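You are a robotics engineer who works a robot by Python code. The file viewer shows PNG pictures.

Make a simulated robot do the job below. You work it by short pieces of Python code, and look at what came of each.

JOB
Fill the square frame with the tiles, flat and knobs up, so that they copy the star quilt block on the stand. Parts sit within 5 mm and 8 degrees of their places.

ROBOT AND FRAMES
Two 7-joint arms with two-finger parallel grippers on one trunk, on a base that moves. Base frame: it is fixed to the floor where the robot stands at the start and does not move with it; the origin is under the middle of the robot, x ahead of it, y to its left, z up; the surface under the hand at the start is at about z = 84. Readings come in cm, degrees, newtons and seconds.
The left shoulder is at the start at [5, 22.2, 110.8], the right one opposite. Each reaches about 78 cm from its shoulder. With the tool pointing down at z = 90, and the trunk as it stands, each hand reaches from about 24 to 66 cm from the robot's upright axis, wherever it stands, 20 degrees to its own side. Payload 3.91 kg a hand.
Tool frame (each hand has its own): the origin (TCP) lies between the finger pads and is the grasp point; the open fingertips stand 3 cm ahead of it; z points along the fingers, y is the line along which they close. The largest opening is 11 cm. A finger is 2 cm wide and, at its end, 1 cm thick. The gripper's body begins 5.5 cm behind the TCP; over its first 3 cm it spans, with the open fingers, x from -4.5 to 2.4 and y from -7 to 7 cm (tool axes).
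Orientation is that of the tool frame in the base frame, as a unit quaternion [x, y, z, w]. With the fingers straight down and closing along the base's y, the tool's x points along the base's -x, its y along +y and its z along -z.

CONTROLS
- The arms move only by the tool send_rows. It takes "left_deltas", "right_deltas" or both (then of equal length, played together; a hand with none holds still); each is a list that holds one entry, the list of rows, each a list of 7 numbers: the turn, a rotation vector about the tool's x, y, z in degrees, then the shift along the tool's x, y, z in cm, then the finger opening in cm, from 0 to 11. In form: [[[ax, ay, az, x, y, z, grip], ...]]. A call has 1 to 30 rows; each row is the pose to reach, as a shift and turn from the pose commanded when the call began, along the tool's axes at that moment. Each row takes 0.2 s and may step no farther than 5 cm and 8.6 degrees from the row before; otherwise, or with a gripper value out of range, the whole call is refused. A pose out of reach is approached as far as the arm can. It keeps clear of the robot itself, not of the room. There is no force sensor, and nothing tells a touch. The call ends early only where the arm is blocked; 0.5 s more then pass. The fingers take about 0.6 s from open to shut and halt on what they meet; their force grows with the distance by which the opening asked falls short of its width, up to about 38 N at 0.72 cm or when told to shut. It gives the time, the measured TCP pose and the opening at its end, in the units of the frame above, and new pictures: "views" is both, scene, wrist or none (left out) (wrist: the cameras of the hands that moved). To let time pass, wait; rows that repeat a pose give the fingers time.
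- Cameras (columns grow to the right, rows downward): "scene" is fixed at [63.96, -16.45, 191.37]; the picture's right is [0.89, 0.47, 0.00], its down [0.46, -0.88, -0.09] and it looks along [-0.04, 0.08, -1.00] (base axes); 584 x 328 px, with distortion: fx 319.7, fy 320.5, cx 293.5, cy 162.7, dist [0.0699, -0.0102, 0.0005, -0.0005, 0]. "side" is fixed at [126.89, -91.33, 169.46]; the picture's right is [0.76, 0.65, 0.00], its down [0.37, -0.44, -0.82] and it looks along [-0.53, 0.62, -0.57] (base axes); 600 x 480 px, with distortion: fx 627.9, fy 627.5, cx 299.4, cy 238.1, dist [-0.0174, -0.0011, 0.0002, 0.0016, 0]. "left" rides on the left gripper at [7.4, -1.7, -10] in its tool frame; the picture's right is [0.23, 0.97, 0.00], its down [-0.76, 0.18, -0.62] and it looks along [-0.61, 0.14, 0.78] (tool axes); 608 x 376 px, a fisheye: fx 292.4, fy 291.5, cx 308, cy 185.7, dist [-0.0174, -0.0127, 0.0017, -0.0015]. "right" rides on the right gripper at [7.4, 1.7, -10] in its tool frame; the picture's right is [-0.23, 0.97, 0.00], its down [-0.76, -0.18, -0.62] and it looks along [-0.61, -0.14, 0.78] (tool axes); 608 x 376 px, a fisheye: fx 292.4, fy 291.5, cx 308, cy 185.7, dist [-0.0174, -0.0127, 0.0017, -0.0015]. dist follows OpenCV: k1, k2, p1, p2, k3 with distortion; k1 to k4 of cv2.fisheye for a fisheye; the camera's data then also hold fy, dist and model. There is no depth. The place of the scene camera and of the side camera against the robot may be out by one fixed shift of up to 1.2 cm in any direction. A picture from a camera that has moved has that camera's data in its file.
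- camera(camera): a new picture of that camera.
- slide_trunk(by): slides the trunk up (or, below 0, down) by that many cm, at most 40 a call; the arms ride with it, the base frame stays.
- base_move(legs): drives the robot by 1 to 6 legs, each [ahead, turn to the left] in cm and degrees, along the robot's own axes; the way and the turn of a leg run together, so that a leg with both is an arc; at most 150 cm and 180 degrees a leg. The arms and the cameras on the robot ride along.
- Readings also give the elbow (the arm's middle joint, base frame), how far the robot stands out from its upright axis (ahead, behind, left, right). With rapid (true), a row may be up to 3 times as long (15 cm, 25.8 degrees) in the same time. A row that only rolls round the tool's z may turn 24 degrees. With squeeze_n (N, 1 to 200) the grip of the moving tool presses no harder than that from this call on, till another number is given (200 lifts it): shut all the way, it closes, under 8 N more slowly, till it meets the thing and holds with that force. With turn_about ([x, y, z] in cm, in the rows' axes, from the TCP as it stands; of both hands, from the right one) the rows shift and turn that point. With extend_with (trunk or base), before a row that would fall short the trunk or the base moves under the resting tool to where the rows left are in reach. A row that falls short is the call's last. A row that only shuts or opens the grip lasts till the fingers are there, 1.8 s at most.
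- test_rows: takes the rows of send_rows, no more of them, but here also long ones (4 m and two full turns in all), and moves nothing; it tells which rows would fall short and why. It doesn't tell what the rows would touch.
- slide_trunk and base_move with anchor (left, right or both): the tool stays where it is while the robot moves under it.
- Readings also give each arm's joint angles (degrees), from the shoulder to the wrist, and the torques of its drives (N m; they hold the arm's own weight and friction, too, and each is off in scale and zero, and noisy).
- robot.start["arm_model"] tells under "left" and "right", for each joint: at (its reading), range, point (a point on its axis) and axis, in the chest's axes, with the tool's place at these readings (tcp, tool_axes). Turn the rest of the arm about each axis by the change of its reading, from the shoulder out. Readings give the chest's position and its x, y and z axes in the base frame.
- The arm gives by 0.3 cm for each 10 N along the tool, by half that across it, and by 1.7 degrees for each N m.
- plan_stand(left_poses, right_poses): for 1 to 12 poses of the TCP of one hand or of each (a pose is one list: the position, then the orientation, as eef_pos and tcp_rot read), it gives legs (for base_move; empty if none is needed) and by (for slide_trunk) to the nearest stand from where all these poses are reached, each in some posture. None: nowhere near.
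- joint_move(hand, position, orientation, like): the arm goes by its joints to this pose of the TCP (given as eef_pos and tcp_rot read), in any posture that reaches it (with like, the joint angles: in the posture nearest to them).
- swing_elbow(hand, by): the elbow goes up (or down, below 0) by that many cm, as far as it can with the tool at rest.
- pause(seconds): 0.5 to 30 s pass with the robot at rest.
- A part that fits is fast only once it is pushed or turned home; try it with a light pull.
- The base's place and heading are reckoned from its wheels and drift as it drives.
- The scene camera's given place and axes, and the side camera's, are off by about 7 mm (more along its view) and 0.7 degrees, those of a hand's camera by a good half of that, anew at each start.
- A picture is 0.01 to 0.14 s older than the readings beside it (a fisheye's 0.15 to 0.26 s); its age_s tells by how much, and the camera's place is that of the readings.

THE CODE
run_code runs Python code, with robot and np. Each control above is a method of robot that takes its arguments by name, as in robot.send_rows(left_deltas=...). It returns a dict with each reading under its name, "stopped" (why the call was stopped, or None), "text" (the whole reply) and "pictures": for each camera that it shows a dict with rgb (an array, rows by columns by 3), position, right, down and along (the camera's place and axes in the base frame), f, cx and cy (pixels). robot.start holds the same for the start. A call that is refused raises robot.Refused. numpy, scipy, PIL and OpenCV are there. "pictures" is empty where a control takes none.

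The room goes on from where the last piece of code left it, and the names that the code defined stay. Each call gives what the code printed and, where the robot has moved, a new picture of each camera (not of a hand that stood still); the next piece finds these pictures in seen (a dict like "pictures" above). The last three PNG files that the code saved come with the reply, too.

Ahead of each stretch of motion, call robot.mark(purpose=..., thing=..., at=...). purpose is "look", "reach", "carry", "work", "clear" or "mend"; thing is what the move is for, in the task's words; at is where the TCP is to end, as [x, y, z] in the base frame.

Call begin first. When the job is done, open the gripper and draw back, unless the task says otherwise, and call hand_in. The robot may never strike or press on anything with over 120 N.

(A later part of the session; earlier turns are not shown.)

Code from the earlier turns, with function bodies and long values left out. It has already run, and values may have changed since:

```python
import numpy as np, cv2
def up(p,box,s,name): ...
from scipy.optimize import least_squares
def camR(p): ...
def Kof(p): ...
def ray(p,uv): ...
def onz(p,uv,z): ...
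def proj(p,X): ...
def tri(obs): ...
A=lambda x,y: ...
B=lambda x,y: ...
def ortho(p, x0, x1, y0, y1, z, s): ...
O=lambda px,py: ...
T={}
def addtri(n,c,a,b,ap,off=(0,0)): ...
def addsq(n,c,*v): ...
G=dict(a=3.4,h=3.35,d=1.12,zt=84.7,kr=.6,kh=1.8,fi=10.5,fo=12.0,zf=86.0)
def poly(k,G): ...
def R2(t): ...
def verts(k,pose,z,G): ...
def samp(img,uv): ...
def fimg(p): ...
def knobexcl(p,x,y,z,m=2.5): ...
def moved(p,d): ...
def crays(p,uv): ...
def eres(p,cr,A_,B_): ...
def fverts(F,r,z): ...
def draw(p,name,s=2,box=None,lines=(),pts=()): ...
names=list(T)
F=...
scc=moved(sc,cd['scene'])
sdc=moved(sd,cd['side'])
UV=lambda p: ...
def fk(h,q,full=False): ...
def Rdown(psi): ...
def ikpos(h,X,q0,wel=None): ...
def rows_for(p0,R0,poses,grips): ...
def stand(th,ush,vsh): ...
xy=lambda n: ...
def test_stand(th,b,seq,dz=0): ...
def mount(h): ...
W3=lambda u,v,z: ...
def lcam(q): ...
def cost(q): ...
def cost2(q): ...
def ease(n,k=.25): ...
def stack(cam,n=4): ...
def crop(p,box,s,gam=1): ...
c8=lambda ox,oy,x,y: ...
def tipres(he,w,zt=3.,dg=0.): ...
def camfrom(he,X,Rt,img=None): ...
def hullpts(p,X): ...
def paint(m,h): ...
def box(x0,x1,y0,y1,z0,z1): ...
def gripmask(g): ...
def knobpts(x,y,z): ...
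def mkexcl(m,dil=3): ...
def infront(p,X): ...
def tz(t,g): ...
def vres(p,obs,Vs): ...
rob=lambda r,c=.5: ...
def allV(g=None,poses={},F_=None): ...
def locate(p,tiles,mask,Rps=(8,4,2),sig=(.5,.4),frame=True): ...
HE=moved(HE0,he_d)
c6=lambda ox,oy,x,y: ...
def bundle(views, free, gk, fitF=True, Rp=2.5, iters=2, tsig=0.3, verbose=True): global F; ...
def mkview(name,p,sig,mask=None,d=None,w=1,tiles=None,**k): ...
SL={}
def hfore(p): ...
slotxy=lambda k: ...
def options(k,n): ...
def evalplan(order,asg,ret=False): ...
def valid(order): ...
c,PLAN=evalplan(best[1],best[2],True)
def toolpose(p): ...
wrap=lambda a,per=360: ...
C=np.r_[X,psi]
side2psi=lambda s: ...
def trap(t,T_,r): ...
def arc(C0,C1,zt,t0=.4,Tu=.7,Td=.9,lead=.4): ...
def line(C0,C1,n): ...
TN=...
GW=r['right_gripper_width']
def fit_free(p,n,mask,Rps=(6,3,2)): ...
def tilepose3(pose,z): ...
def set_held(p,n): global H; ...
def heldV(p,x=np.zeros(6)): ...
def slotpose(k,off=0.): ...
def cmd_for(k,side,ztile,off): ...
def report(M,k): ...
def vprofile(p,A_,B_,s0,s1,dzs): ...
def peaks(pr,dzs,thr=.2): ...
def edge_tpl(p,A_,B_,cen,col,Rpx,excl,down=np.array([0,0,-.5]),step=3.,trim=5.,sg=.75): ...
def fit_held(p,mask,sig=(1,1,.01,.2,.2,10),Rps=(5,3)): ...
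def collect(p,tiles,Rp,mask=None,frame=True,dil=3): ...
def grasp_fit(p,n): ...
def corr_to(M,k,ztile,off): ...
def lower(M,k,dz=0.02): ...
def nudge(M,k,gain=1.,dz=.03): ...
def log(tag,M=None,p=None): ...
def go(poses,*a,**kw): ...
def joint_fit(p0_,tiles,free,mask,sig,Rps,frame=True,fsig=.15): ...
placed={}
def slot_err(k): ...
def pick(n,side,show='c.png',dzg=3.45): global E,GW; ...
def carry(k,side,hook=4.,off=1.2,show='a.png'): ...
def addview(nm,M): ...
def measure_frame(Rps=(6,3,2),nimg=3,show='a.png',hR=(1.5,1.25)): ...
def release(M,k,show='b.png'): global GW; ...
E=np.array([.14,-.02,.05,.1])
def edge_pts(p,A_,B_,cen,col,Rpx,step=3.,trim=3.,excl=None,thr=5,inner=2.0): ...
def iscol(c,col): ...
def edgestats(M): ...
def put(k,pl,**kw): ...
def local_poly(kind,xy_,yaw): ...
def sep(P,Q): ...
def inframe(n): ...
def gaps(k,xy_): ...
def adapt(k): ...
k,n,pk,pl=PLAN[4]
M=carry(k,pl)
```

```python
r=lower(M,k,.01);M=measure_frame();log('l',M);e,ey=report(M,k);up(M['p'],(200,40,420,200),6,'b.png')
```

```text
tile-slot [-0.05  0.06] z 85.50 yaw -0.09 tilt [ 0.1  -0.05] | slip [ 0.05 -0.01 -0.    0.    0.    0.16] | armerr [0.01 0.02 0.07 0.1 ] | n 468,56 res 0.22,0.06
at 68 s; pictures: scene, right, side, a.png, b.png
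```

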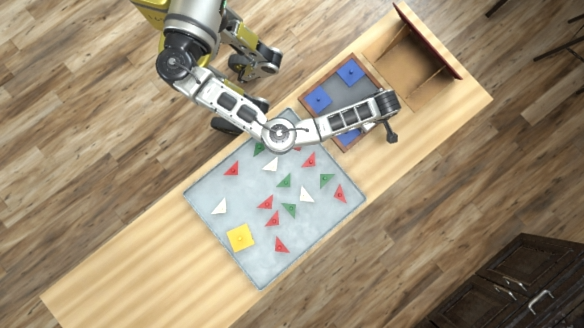

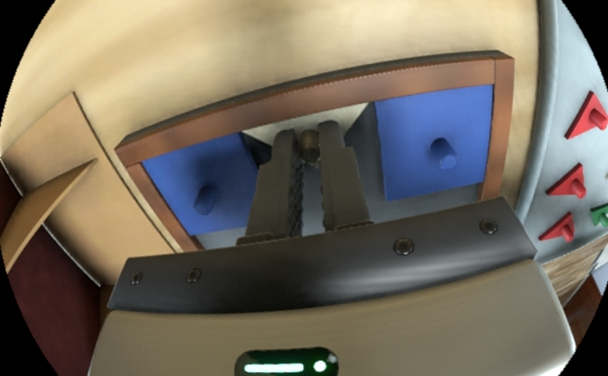

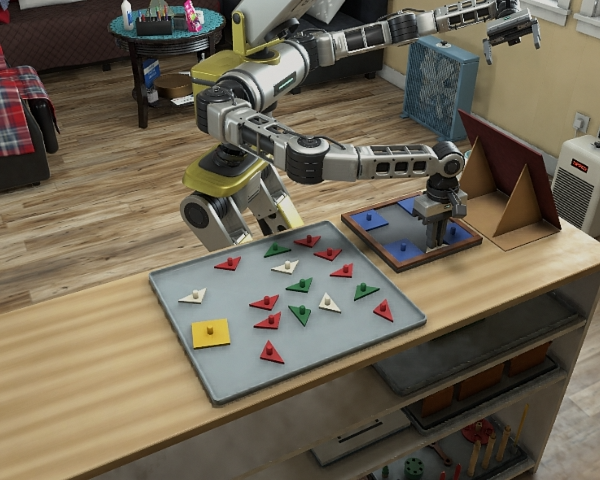

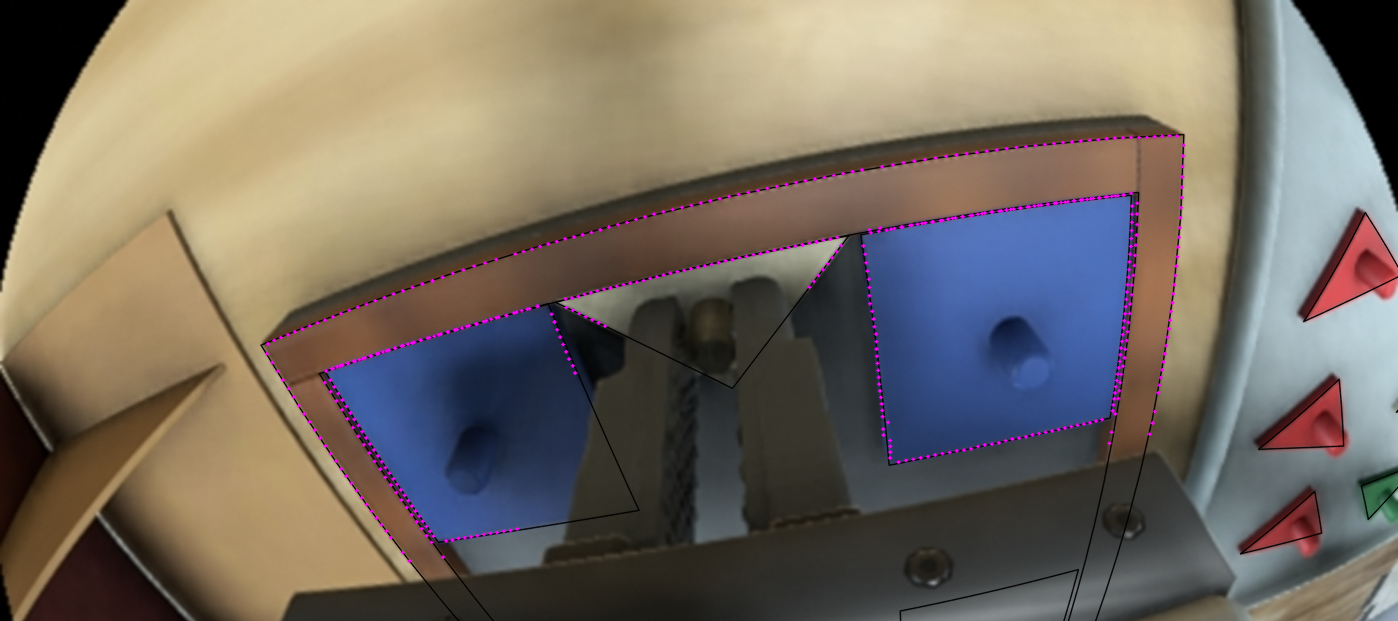

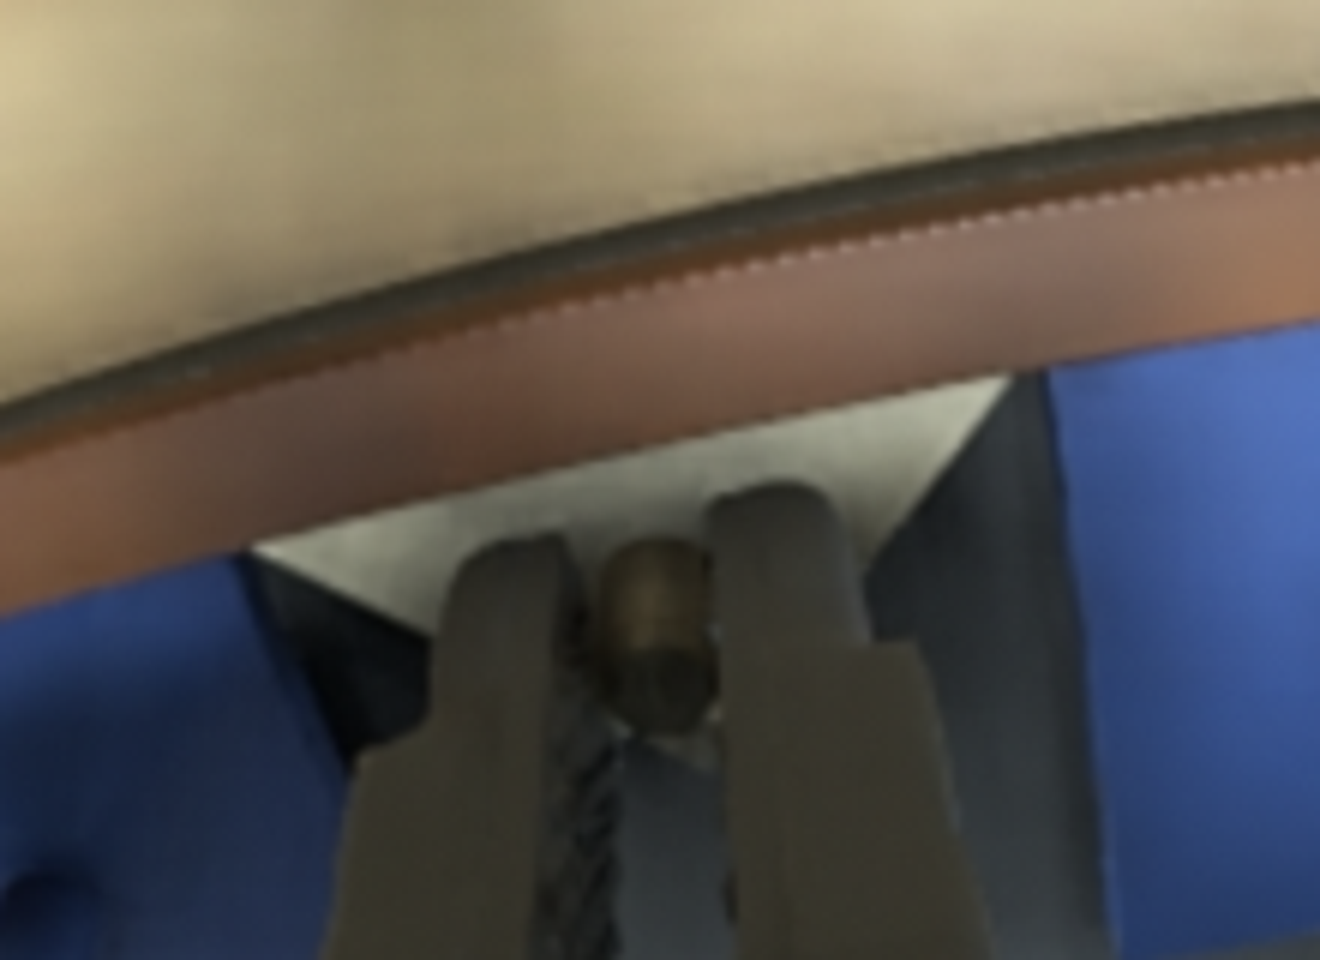

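```python
for nm,a,b_ in [('strut top',A(828,82),B(665,208)),('strut foot',A(720,217),B(540,519))]:
    X,e_=tri([(scc,a),(sdc,b_)]);print(nm,UV(X),X[2].round(1))
def rimexcl(p,ex):
    def f(uv):
        q=np.abs((onz(p,uv,G['zf'])[:,:2]-F[:2])@R2(F[2])).max(1);return ex(uv)|((q>G['fi']-.05)&(q<G['fo']))
    return f
def collect(p,tiles,Rp,mask=None,frame=True,dil=3):
    m=np.zeros(p['rgb'].shape[:2],np.uint8) if mask is None else mask.copy();obs=[]
    vis=[n for n in tiles if infront(p,np.r_[T[n]['pose'][:2],G['zt']])]
    for n in vis: paint(m,hullpts(p,knobpts(*T[n]['pose'][:2],tz(T[n],G))))
    ex=mkexcl(m,dil);ex2=rimexcl(p,ex)
    for n in vis:
        t=T[n];V=verts(t['k'],t['pose'],tz(t,G),G)
        for e in range(len(V)):
            if Rp<=2 and not t.get('in'): u=edge_tpl(p,V[e],V[(e+1)%len(V)],V.mean(0),t['c'],Rp,ex,trim=4,step=4)
            else: u=edge_pts(p,V[e],V[(e+1)%len(V)],V.mean(0),t['c'],Rp,excl=ex2 if t.get('in') else ex,trim=4)
            if len(u): obs.append((n,e,crays(p,u),u))
    if frame:
        for n,r,r2 in (('fi',G['fi'],30),('fo',G['fo'],1)):
            V=fverts(F,r,G['zf']);W=fverts(F,r2,G['zf'])
            for e in range(4):
                us=[]
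                for k in range(3):
                    a=V[e]+(V[(e+1)%4]-V[e])*k/3;b_=V[e]+(V[(e+1)%4]-V[e])*(k+1)/3
                    if infront(p,[a,b_]): us.append(edge_pts(p,a,b_,(W[e]+W[(e+1)%4])/2,'f',Rp,step=4,trim=4,excl=ex))
                if us:
                    u=np.concatenate(us)
                    if len(u): obs.append((n,e,crays(p,u),u))
    return obs
def fit_held(p,mask,sig=(1,1,.01,.2,.2,10),Rps=(5,3),low=False):
    n=H['n'];x=np.zeros(6);m=mask.copy();_,t,_=heldV(p);paint(m,hullpts(p,knobpts(*t)));ex=mkexcl(m)
    if low: ex=rimexcl(p,ex)
    for Rp in Rps:
        V,_,_=heldV(p,x);obs=[]
        for e in range(len(V)):
            u=edge_pts(p,V[e],V[(e+1)%len(V)],V.mean(0),T[n]['c'],Rp,excl=ex,trim=5) if low else edge_tpl(p,V[e],V[(e+1)%len(V)],V.mean(0),T[n]['c'],Rp,ex)
            if len(u): obs.append((n,e,crays(p,u),u))
        x=least_squares(lambda x:np.r_[rob(vres(p,obs,{n:heldV(p,x)[0]}),max(.5,Rp/6))/.8,x/np.array(sig)],x).x
    return x,obs,vres(p,obs,{n:heldV(p,x)[0]})
def measure_frame(Rps=(6,3,2),nimg=3,show='a.png',hR=(1.5,1.25)):
    im,_=stack('right',nimg);p0_=camfrom(HE,C[:3]+E[:3],Rdown(C[3]+E[3]),im);gm=gripmask(GW)
    V,t,_=heldV(p0_);low=t[2]<G['zf']+.3;m=gm.copy();paint(m,hullpts(p0_,np.r_[V,V-[0,0,.2 if low else .5]]))
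    tl=list(placed.values())
    p,d,obs,res=joint_fit(p0_,tl,[],m,np.array([.2,.2,.12,.12,.12,.3]),Rps)
    x,oh,rh=fit_held(p,gm,(.02,.02,.005,.1,.1,.5) if low else (.1,.1,.005,.1,.1,1),(2,2) if low else hR,low);V,t,R_=heldV(p,x)
    if show: draw(p,show,2.3,(0,0,608,270),[w for q,w in allV().items() if q!=H['n'] and infront(p,w.mean(0))]+[V],np.concatenate([o[3] for o in obs+oh]))
    return dict(p=p,p0=p0_,d=d,obs=obs,res=res,x=x,rh=rh,t=t,yaw=np.degrees(np.arctan2(R_[1,0],R_[0,0])),R=R_,mask=m,tiles=tl)
M=measure_frame();report(M,k)
release(M,k)
E=np.array([.12,-.03,0.,0.])
k,n,pk,pl=PLAN[5];adapt(k);p=pick(n,pk,dzg=3.65);assert H['dz']>3.42;M=put(k,pl)
```

```text
strut top [50.02 63.63] 102.3
strut foot [50.09 58.43] 84.1
 tile-slot [-0.03  0.05] z 85.50 yaw -0.15 tilt [ 0.09 -0.05] | slip [ 0.02 -0.    0.   -0.01  0.01  0.1 ] | armerr [0.01 0.02 0.07 0.09] | n 420,15 res 0.26,0.24
 released W0 before [-0.03  0.05 -0.15] after [0.   0.07 0.06] res 0.17 own 0.05
 slot W90 shift [0. 0.] {'B0': 0.21, 'B2': 0.21, 'rim': 0.05} at entry {'B0': 0.21, 'B2': 0.21, 'rim': 0.2}
picked wB w 1.06 dz 3.68 dxy [ 0.09 -0.03] moved [-0.02 -0.04] -0.0 armerr [ 0.17 -0.13  0.03  0.01] tilt [ 0.02 -0.09] res 358 0.14 own 24 0.11 q [ 88.  73. -92.  87. -90.  85.  52.]
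hover W90 tile-slot [-0.12 -0.13] z 86.73 yaw 0.23 tilt [-0.13  0.02] | slip [ 0.    0.02  0.   -0.    0.    0.21] | armerr [ 0.    0.07 -0.01  0.02] | n 327,33 res 0.23,0.12
down  W90 tile-slot [ 0.09 -0.03] z 85.52 yaw 0.21 tilt [-0.14  0.01] | slip [ 0.    0.01 -0.   -0.    0.    0.21] | armerr [ 0.09  0.01 -0.03  0.23] | n 311,33 res 0.22,0.14
at 79 s; pictures: scene, right, side, b.png, c.png, a.png
```

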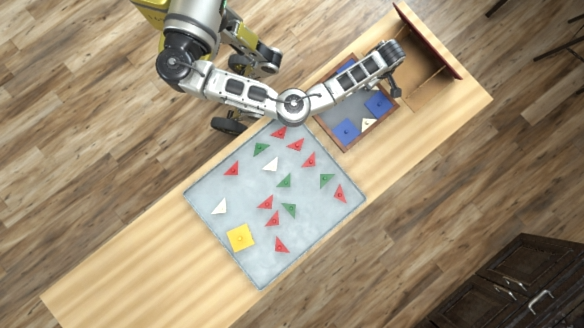

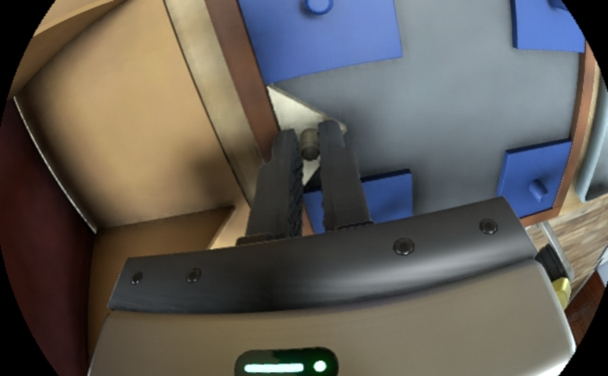

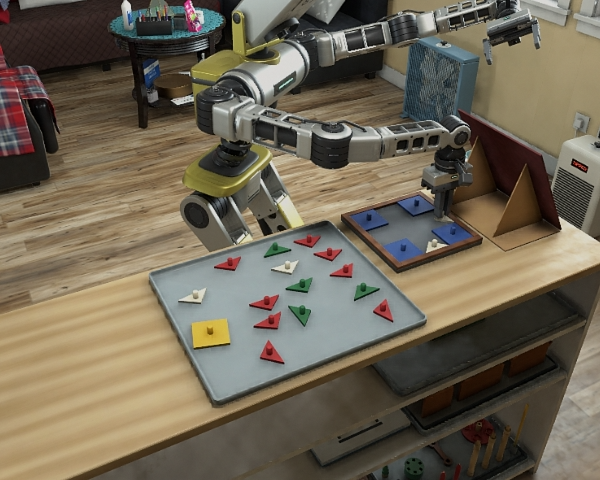

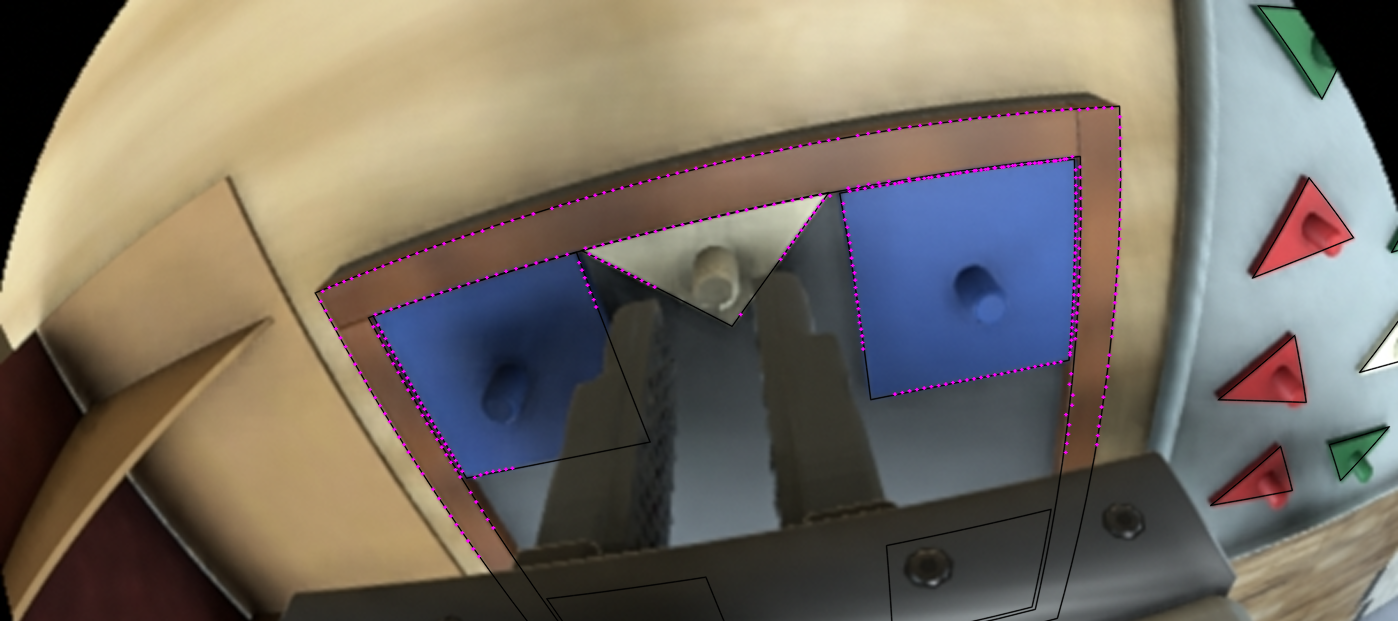

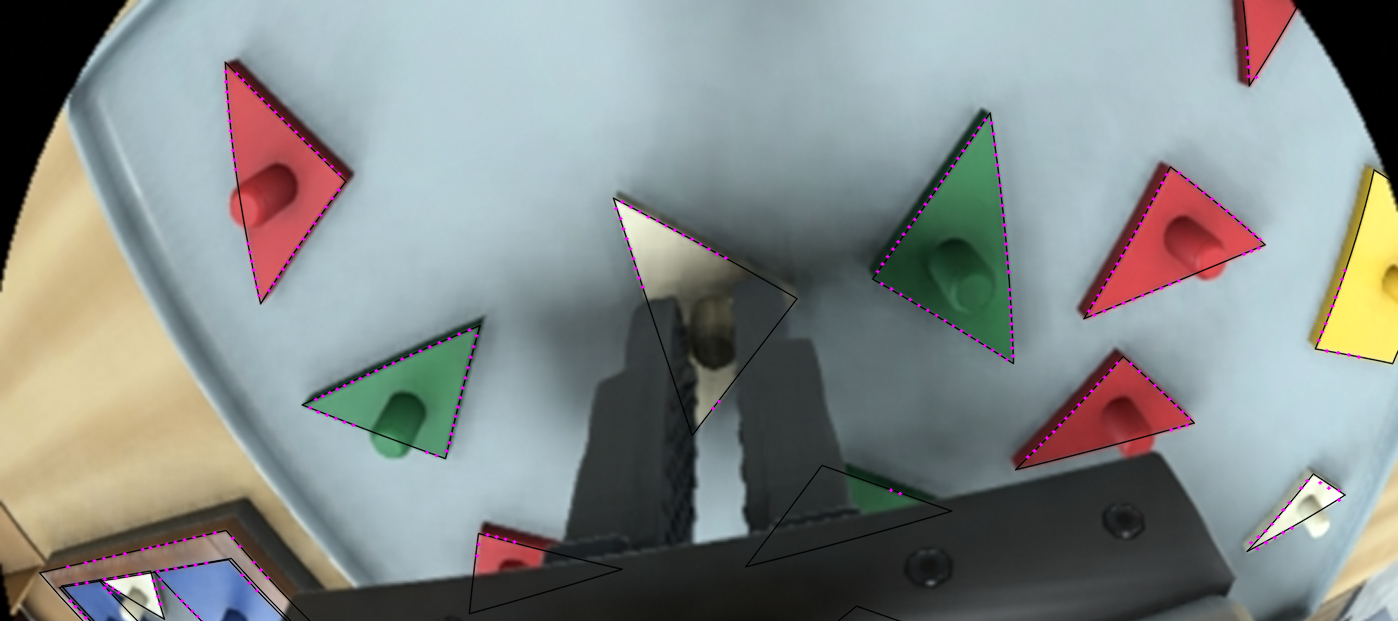

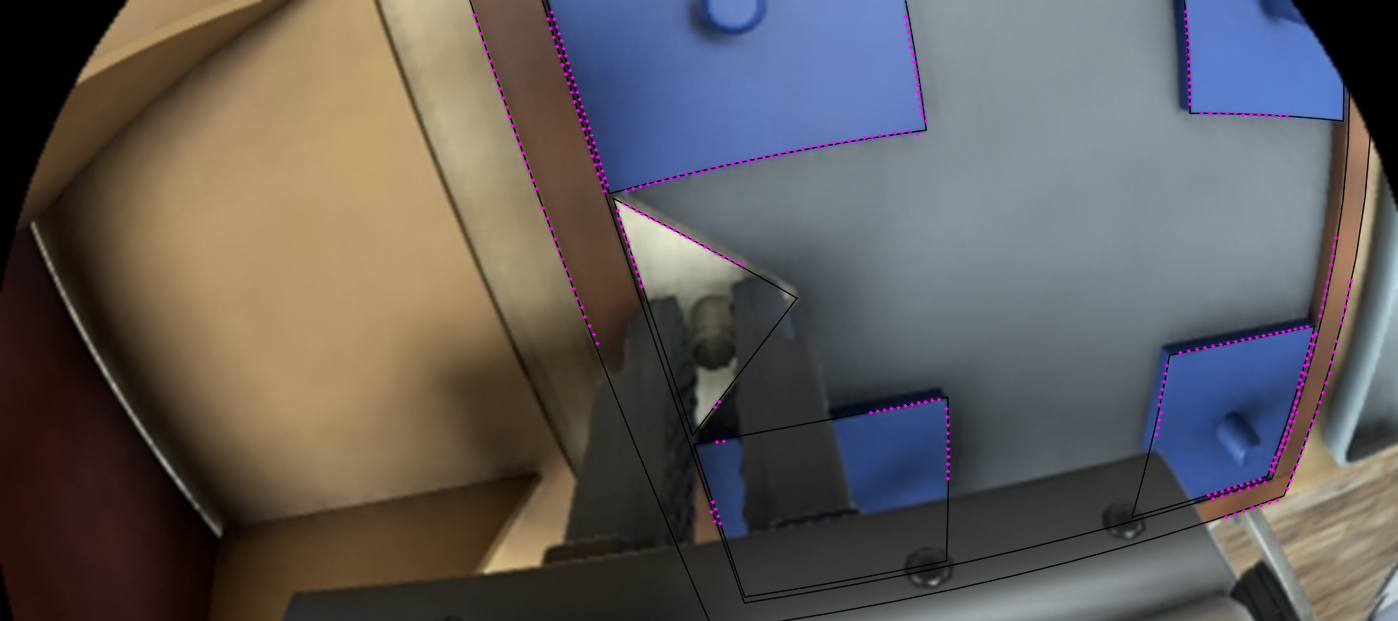

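```python
_isc3=iscol
def iscol(c,col):
    if col!='w': return _isc3(c,col)
    r,g,b=c[...,0]+1,c[...,1]+1,c[...,2]+1
    return ((r>b*1.01)&(r>65)&(g>.9*r)&(b>.7*r))|(c.min(-1)>238)
release(M,k)
k,n,pk,pl=PLAN[6];adapt(k);p=pick(n,pk);M=carry(k,pl,hook=2.5)
```

```text
released W90 before [ 0.09 -0.03  0.21] after [ 0.04 -0.01 -0.14] res 0.22 own 0.1
 slot R90+ shift [0. 0.] {'B2': 0.08, 'W90': 0.12, 'rim': 0.06} at entry {'B2': 0.15, 'W90': 0.25, 'rim': 0.31}
picked rD w 1.08 dz 3.39 dxy [ 0.09 -0.03] moved [ 0.02 -0.01] -0.1 armerr [ 0.21 -0.1  -0.06 -0.16] tilt [ 0.02 -0.07] res 292 0.21 own 18 0.09 q [ 82.  95. -89. 103. -91.  84.  43.]
Traceback (most recent call last):
  File "code41", line 8, in <module>
    k,n,pk,pl=PLAN[6];adapt(k);p=pick(n,pk);M=carry(k,pl,hook=2.5)
                                 ~~~~^^^^^^
  File "code30", line 36, in pick
    assert .95<GW<1.25 and len(own)>20 and np.median(abs(own))<.3 and np.abs(H['dxy']).max()<.45
           ^^^^^^^^^^^^^^^^^^^^^^^^^^^^^^^^^^^^^^^^^^^^^^^^^^^^^^^^^^^^^^^^^^^^^^^^^^^^^^^^^^^^^
AssertionError
at 86 s; pictures: scene, right, side, b.png, c.png
```

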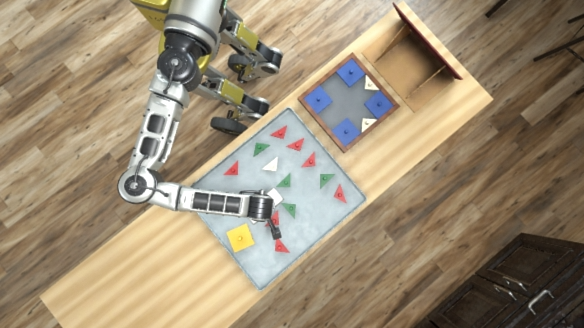

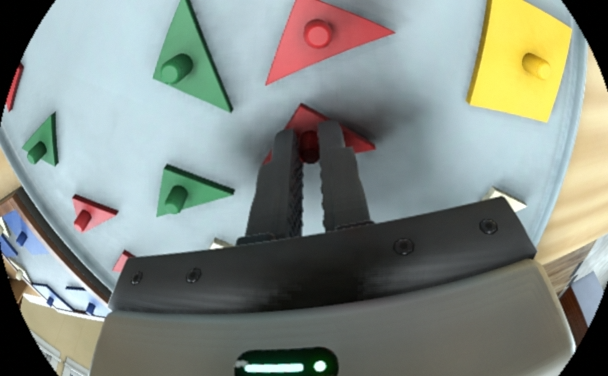

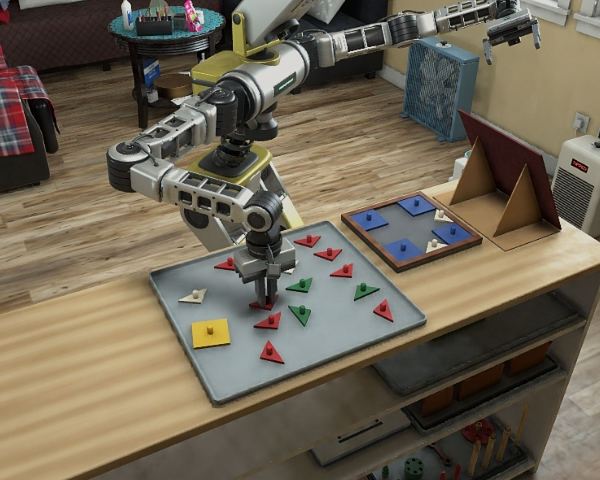

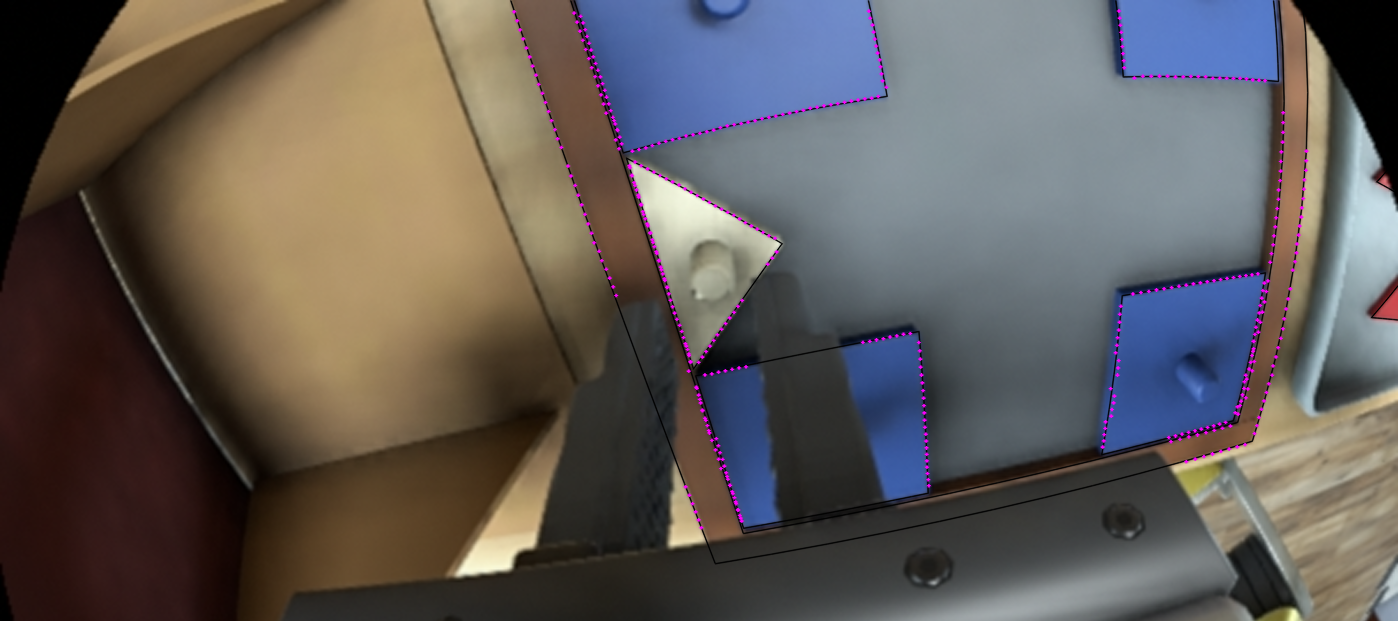

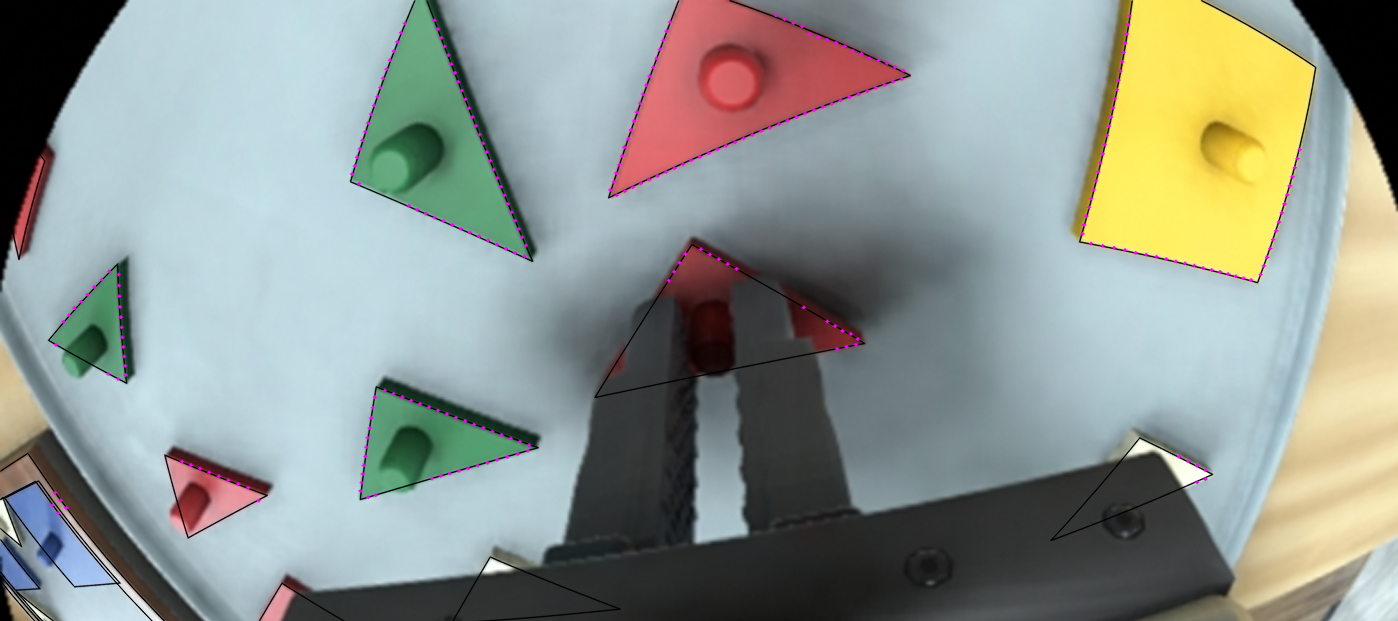

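```python
def pick(n,side,show='c.png',dzg=3.45):
    global GW,E
    tgt=np.r_[T[n]['pose'][:2],G['zt']+dzg,side2psi(side)]-E-[.08,-.08,0,0]
    ps=arc(C,tgt,92.4,t0=0.,Tu=.5,Td=.9,lead=.3)
    r=go(ps+[tgt],[2.5]*len(ps)+[0.],'reach',TN[T[n]['c']],squeeze_n=20);GW=r['right_gripper_width']
    im,_=stack('right',3);p0_=camfrom(HE,C[:3]+E[:3]+[.08,-.08,0],Rdown(C[3]+E[3]),im);gm=gripmask(GW);old=T[n]['pose'].copy()
    p,d,obs,res=joint_fit(p0_,[q for q in names if not T[q].get('in')],[n],gm,np.array([.15,.15,.1,.1,.1,.3]),(8,4,2),fsig=.2,frame=False)
    set_held(p,n);log('g',p=p);X,psi,tl=toolpose(p);own=vres(p,[o for o in obs if o[0]==n],allV())
    print('picked',n,'w',GW,'dz',round(H['dz'],2),'dxy',H['dxy'],'moved',T[n]['pose'][:2]-old[:2],round(np.degrees(T[n]['pose'][2]-old[2]),1),'armerr',np.r_[X-C[:3],wrap(psi-C[3])],'tilt',tl,'res',len(res),np.median(abs(res)).round(2),'own',len(own),np.median(abs(own)).round(2),'q',np.round(r['right_joint angles']))
    if show: draw(p,show,2.3,(0,0,608,270),[w for q,w in allV().items() if infront(p,w.mean(0))],np.concatenate([o[3] for o in obs]))
    assert .95<GW<1.25 and len(own)>12 and np.median(abs(own))<.3 and abs(H['dxy'][0])<.45 and abs(H['dxy'][1]+.025)<.07
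    return p
M=carry(k,pl,hook=2.5)
```

```text
hover R90+ tile-slot [-0.08 -0.39] z 86.68 yaw -0.40 tilt [-0.12  0.14] | slip [-0.02 -0.03  0.   -0.    0.   -0.07] | armerr [-0.04 -0.02 -0.05 -0.32] | n 400,24 res 0.23,0.16
at 90 s; pictures: scene, right, side, a.png
```

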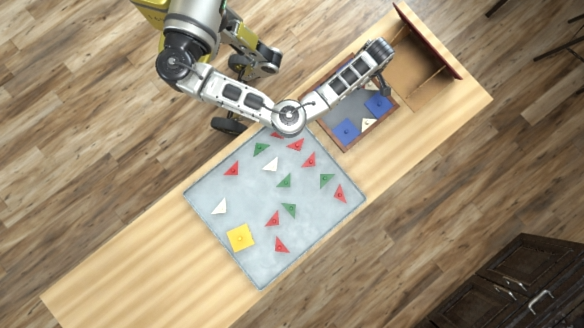

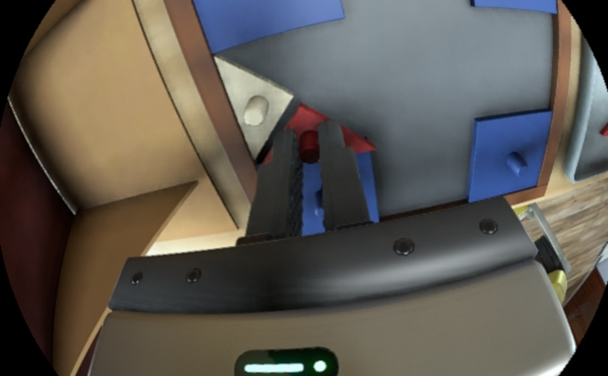

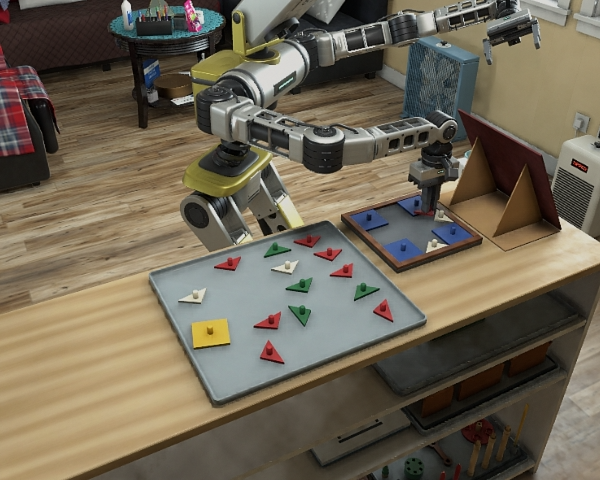

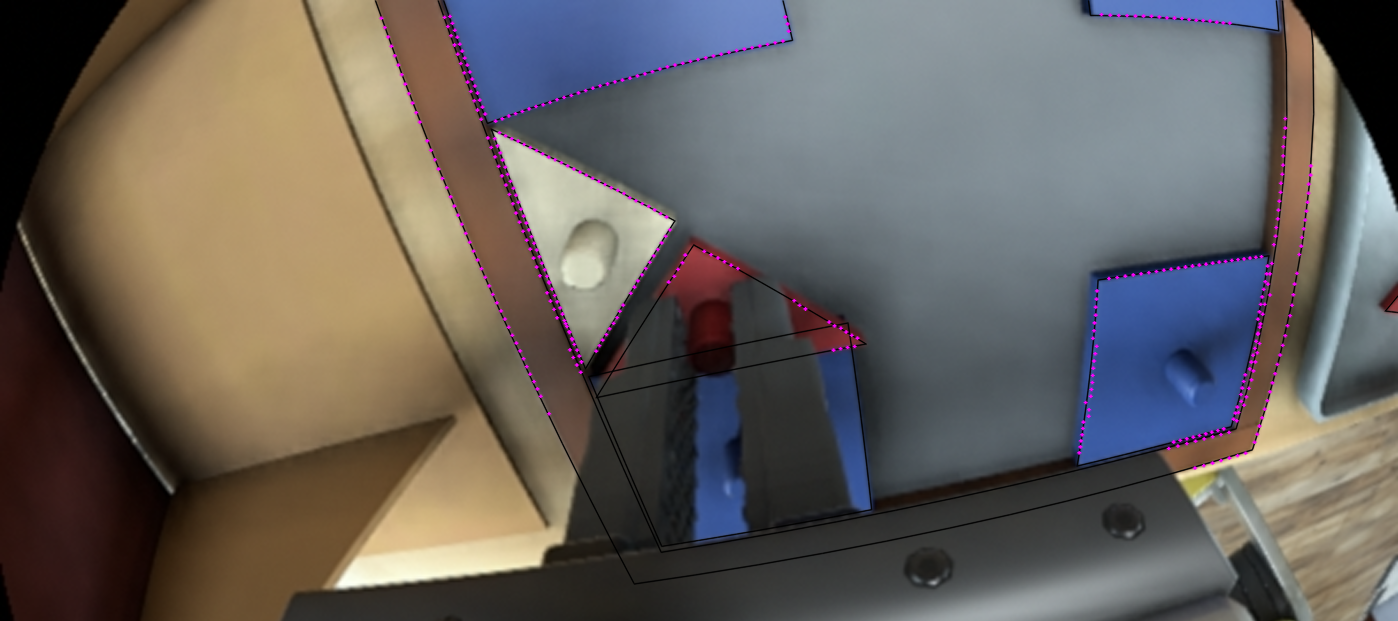

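```python
for kk,s_ in SL.items():
    if kk[0]=='R': s_['off']=R2(np.radians(int(kk[1:-1])))@[-.4,-(1 if kk[-1]=='+' else -1)*.14]
    if kk[0]=='G': s_['off']=R2(np.radians(int(kk[1:])))@[-.35,0]
    if kk[0]=='W': s_['off']=R2(np.radians(int(kk[1:])))@[-.2,0]
def lower(M,k,dz=0.01):
    zp=G['zp'];ps=[corr_to(M,k,M['t'][2]-.25*(M['t'][2]-zp),1),corr_to(M,k,zp+.5,1),corr_to(M,k,zp+.18,.9),corr_to(M,k,zp+dz+.08,.45),corr_to(M,k,zp+dz+.02,.08),corr_to(M,k,zp+dz,0),corr_to(M,k,zp+dz,0)]
    return go(ps,[0.]*len(ps),'carry',TN[T[H['n']]['c']])
r=lower(M,k);M=measure_frame();log('l',M);e,ey=report(M,k);up(M['p'],(200,40,420,200),6,'b.png')
```

```text
tile-slot [ 0.04 -0.01] z 85.60 yaw 0.33 tilt [-0.14  0.06] | slip [ 0.    0.    0.   -0.    0.    0.15] | armerr [-0.03 -0.08 -0.   -0.22] | n 383,20 res 0.23,0.23
at 91 s; pictures: scene, right, side, a.png, b.png
```

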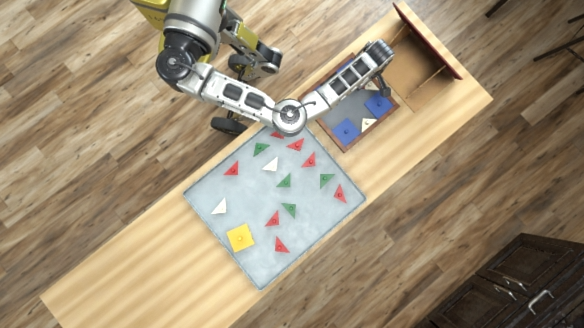

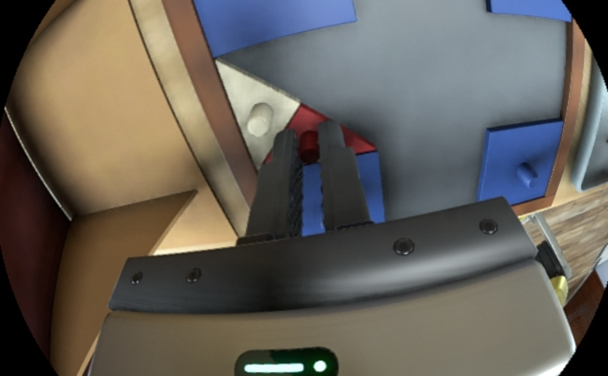

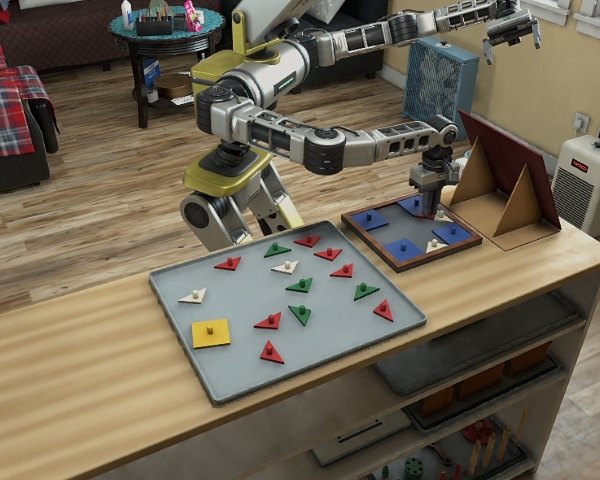

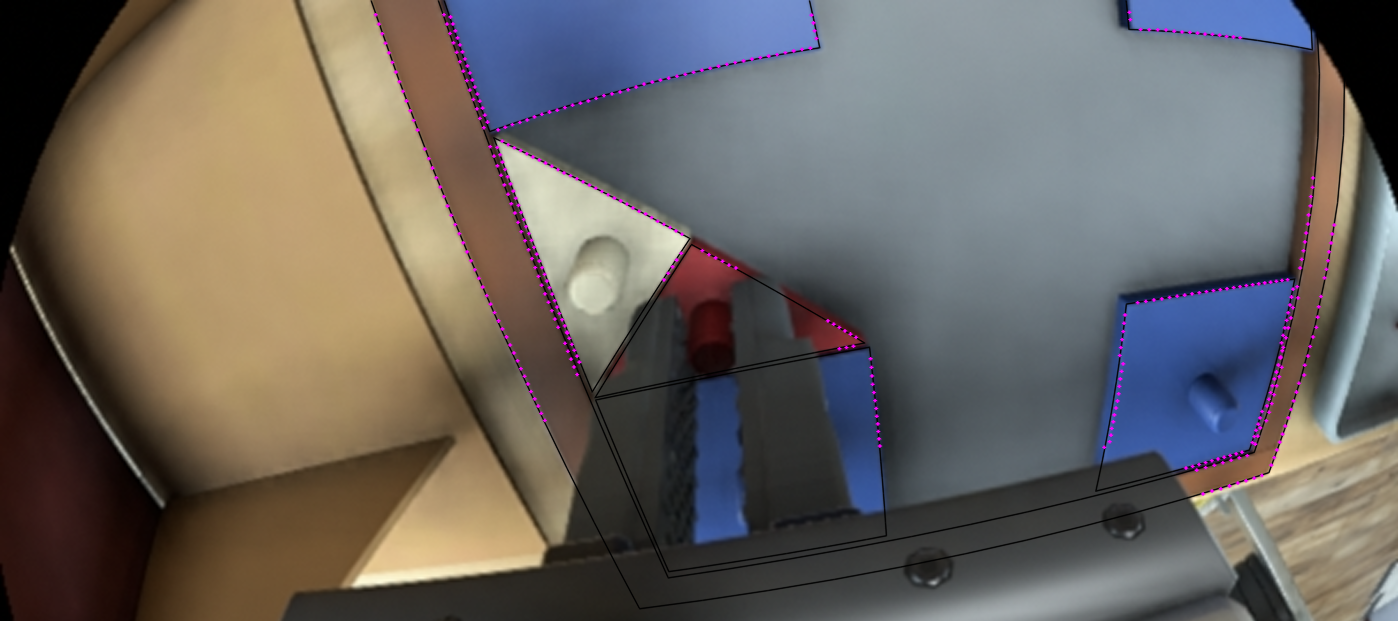

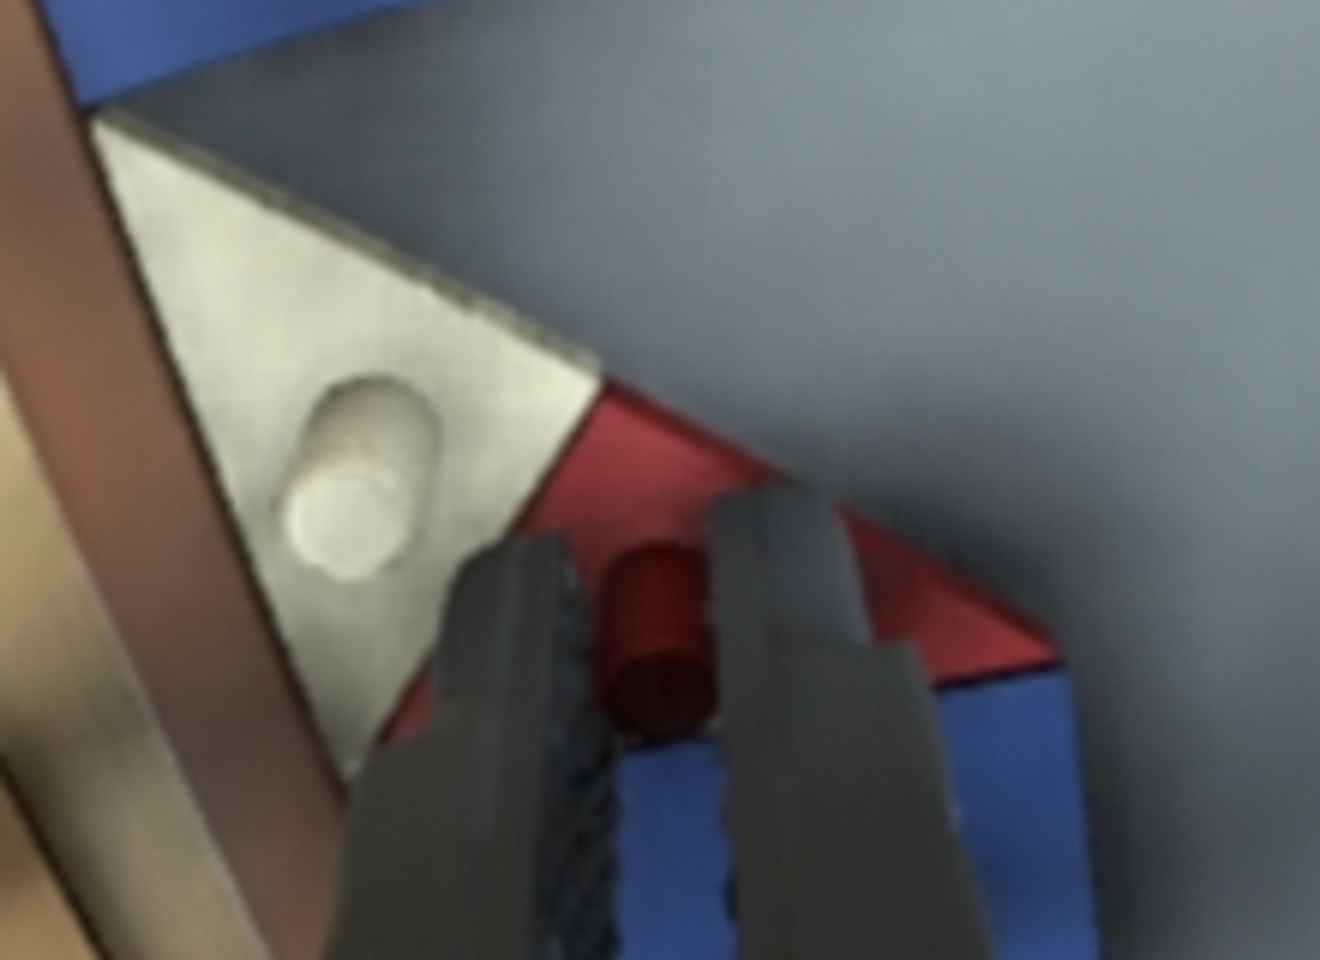

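```python
E=np.array([.03,0.,0.,-.05]);EP=np.array([.17,-.1,-.03,0.])
def pick(n,side,show='c.png',dzg=3.45):
    global GW
    tgt=np.r_[T[n]['pose'][:2],G['zt']+dzg,side2psi(side)]-E-EP
    ps=arc(C,tgt,92.4,t0=0.,Tu=.5,Td=.9,lead=.3)
    r=go(ps+[tgt],[2.5]*len(ps)+[0.],'reach',TN[T[n]['c']],squeeze_n=20);GW=r['right_gripper_width']
    im,_=stack('right',3);p0_=camfrom(HE,(C+E+EP)[:3],Rdown(C[3]+E[3]),im);gm=gripmask(GW);old=T[n]['pose'].copy()
    p,d,obs,res=joint_fit(p0_,[q for q in names if not T[q].get('in')],[n],gm,np.array([.15,.15,.1,.1,.1,.3]),(8,4,2),fsig=.2,frame=False)
    set_held(p,n);log('g',p=p);X,psi,tl=toolpose(p);own=vres(p,[o for o in obs if o[0]==n],allV())
    print('picked',n,'w',GW,'dz',round(H['dz'],2),'dxy',H['dxy'],'moved',T[n]['pose'][:2]-old[:2],round(np.degrees(T[n]['pose'][2]-old[2]),1),'armerr',np.r_[X-C[:3],wrap(psi-C[3])],'tilt',tl,'res',len(res),np.median(abs(res)).round(2),'own',len(own),np.median(abs(own)).round(2),'q',np.round(r['right_joint angles']))
    if show: draw(p,show,2.3,(0,0,608,270),[w for q,w in allV().items() if infront(p,w.mean(0))],np.concatenate([o[3] for o in obs]))
    assert .95<GW<1.25 and len(own)>12 and np.median(abs(own))<.3 and abs(H['dxy'][0])<.45 and abs(H['dxy'][1]+.025)<.07,'check grasp'
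    return p
def step(i):
    global k,n,pk,pl,M,p
    release(M,k,'b.png')
    k,n,pk,pl=PLAN[i];adapt(k);p=pick(n,pk)
    M=carry(k,pl,hook={'W':3,'R':1.4,'G':1.6,'Y':0}[k[0]]);e=R2(-F[2])@(M['t'][:2]-slotpose(k,1.2)[:2])
    assert np.abs(e).max()<.3 and np.median(abs(M['res']))<.4 and len(M['res'])>90 and len(M['rh'])>12 and np.abs(M['x'][:2]).max()<.06,'check hover'
    lower(M,k);M=measure_frame();log('l',M);print('down ',k,end='');e,ey=report(M,k)
    assert np.abs(e).max()<.14 and abs(ey)<1.5 and M['t'][2]<G['zp']+.2 and np.abs(M['x'][:2]).max()<.05,'check seat'
step(7);step(8)
```

```text
released R90+ before [ 0.04 -0.01  0.33] after [0.13 0.05 0.36] res 0.22 own 0.15
 slot W180 shift [0.   0.02] {'B3': 0.2, 'B2': 0.23, 'rim': 0.05} at entry {'B3': 0.2, 'B2': 0.22, 'rim': 0.25}
picked wA w 1.1 dz 3.49 dxy [0.11 0.01] moved [-0.08 -0.04] -0.0 armerr [ 0.23 -0.17  0.01  0.16] tilt [ 0.02 -0.  ] res 192 0.11 own 20 0.07 q [ 83.  92. -90. 124. -94.  84.  70.]
hover W180 tile-slot [0.26 0.1 ] z 86.64 yaw -0.00 tilt [-0.1   0.11] | slip [ 0.03  0.02  0.   -0.    0.   -0.1 ] | armerr [ 0.05  0.08 -0.09  0.05] | n 639,23 res 0.25,0.31
down  W180 tile-slot [ 0.   -0.11] z 85.54 yaw -0.01 tilt [-0.1   0.12] | slip [ 0.    0.    0.   -0.    0.   -0.07] | armerr [ 0.04 -0.01 -0.09  0.  ] | n 653,24 res 0.26,0.22
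 released W180 before [ 0.   -0.11 -0.01] after [ 0.1  -0.09 -0.02] res 0.22 own 0.13
 slot W270 shift [-0.06  0.  ] {'B3': 0.25, 'B1': 0.2, 'rim': 0.05} at entry {'B3': 0.25, 'B1': 0.2, 'rim': 0.25}
picked wC w 1.05 dz 3.38 dxy [ 0.02 -0.01] moved [ 0.03 -0.04] -0.2 armerr [ 0.24 -0.16 -0.1   0.01] tilt [-0.02 -0.02] res 56 0.1 own 21 0.21 q [ 89. 122. -96. 112. -92.  84.  16.]
hover W270 tile-slot [0.02 0.46] z 86.79 yaw -0.47 tilt [-0.2  0.4] | slip [ 0.04  0.    0.   -0.01  0.   -0.42] | armerr [ 0.11  0.18  0.05 -0.11] | n 577,27 res 0.28,0.22
down  W270 tile-slot [-0.05  0.03] z 85.54 yaw 0.37 tilt [-0.2   0.33] | slip [-0.   -0.01  0.    0.    0.   -0.05] | armerr [ 0.07  0.28  0.04 -0.1 ] | n 598,27 res 0.25,0.20
at 115 s; pictures: scene, right, side, b.png, c.png, a.png
```

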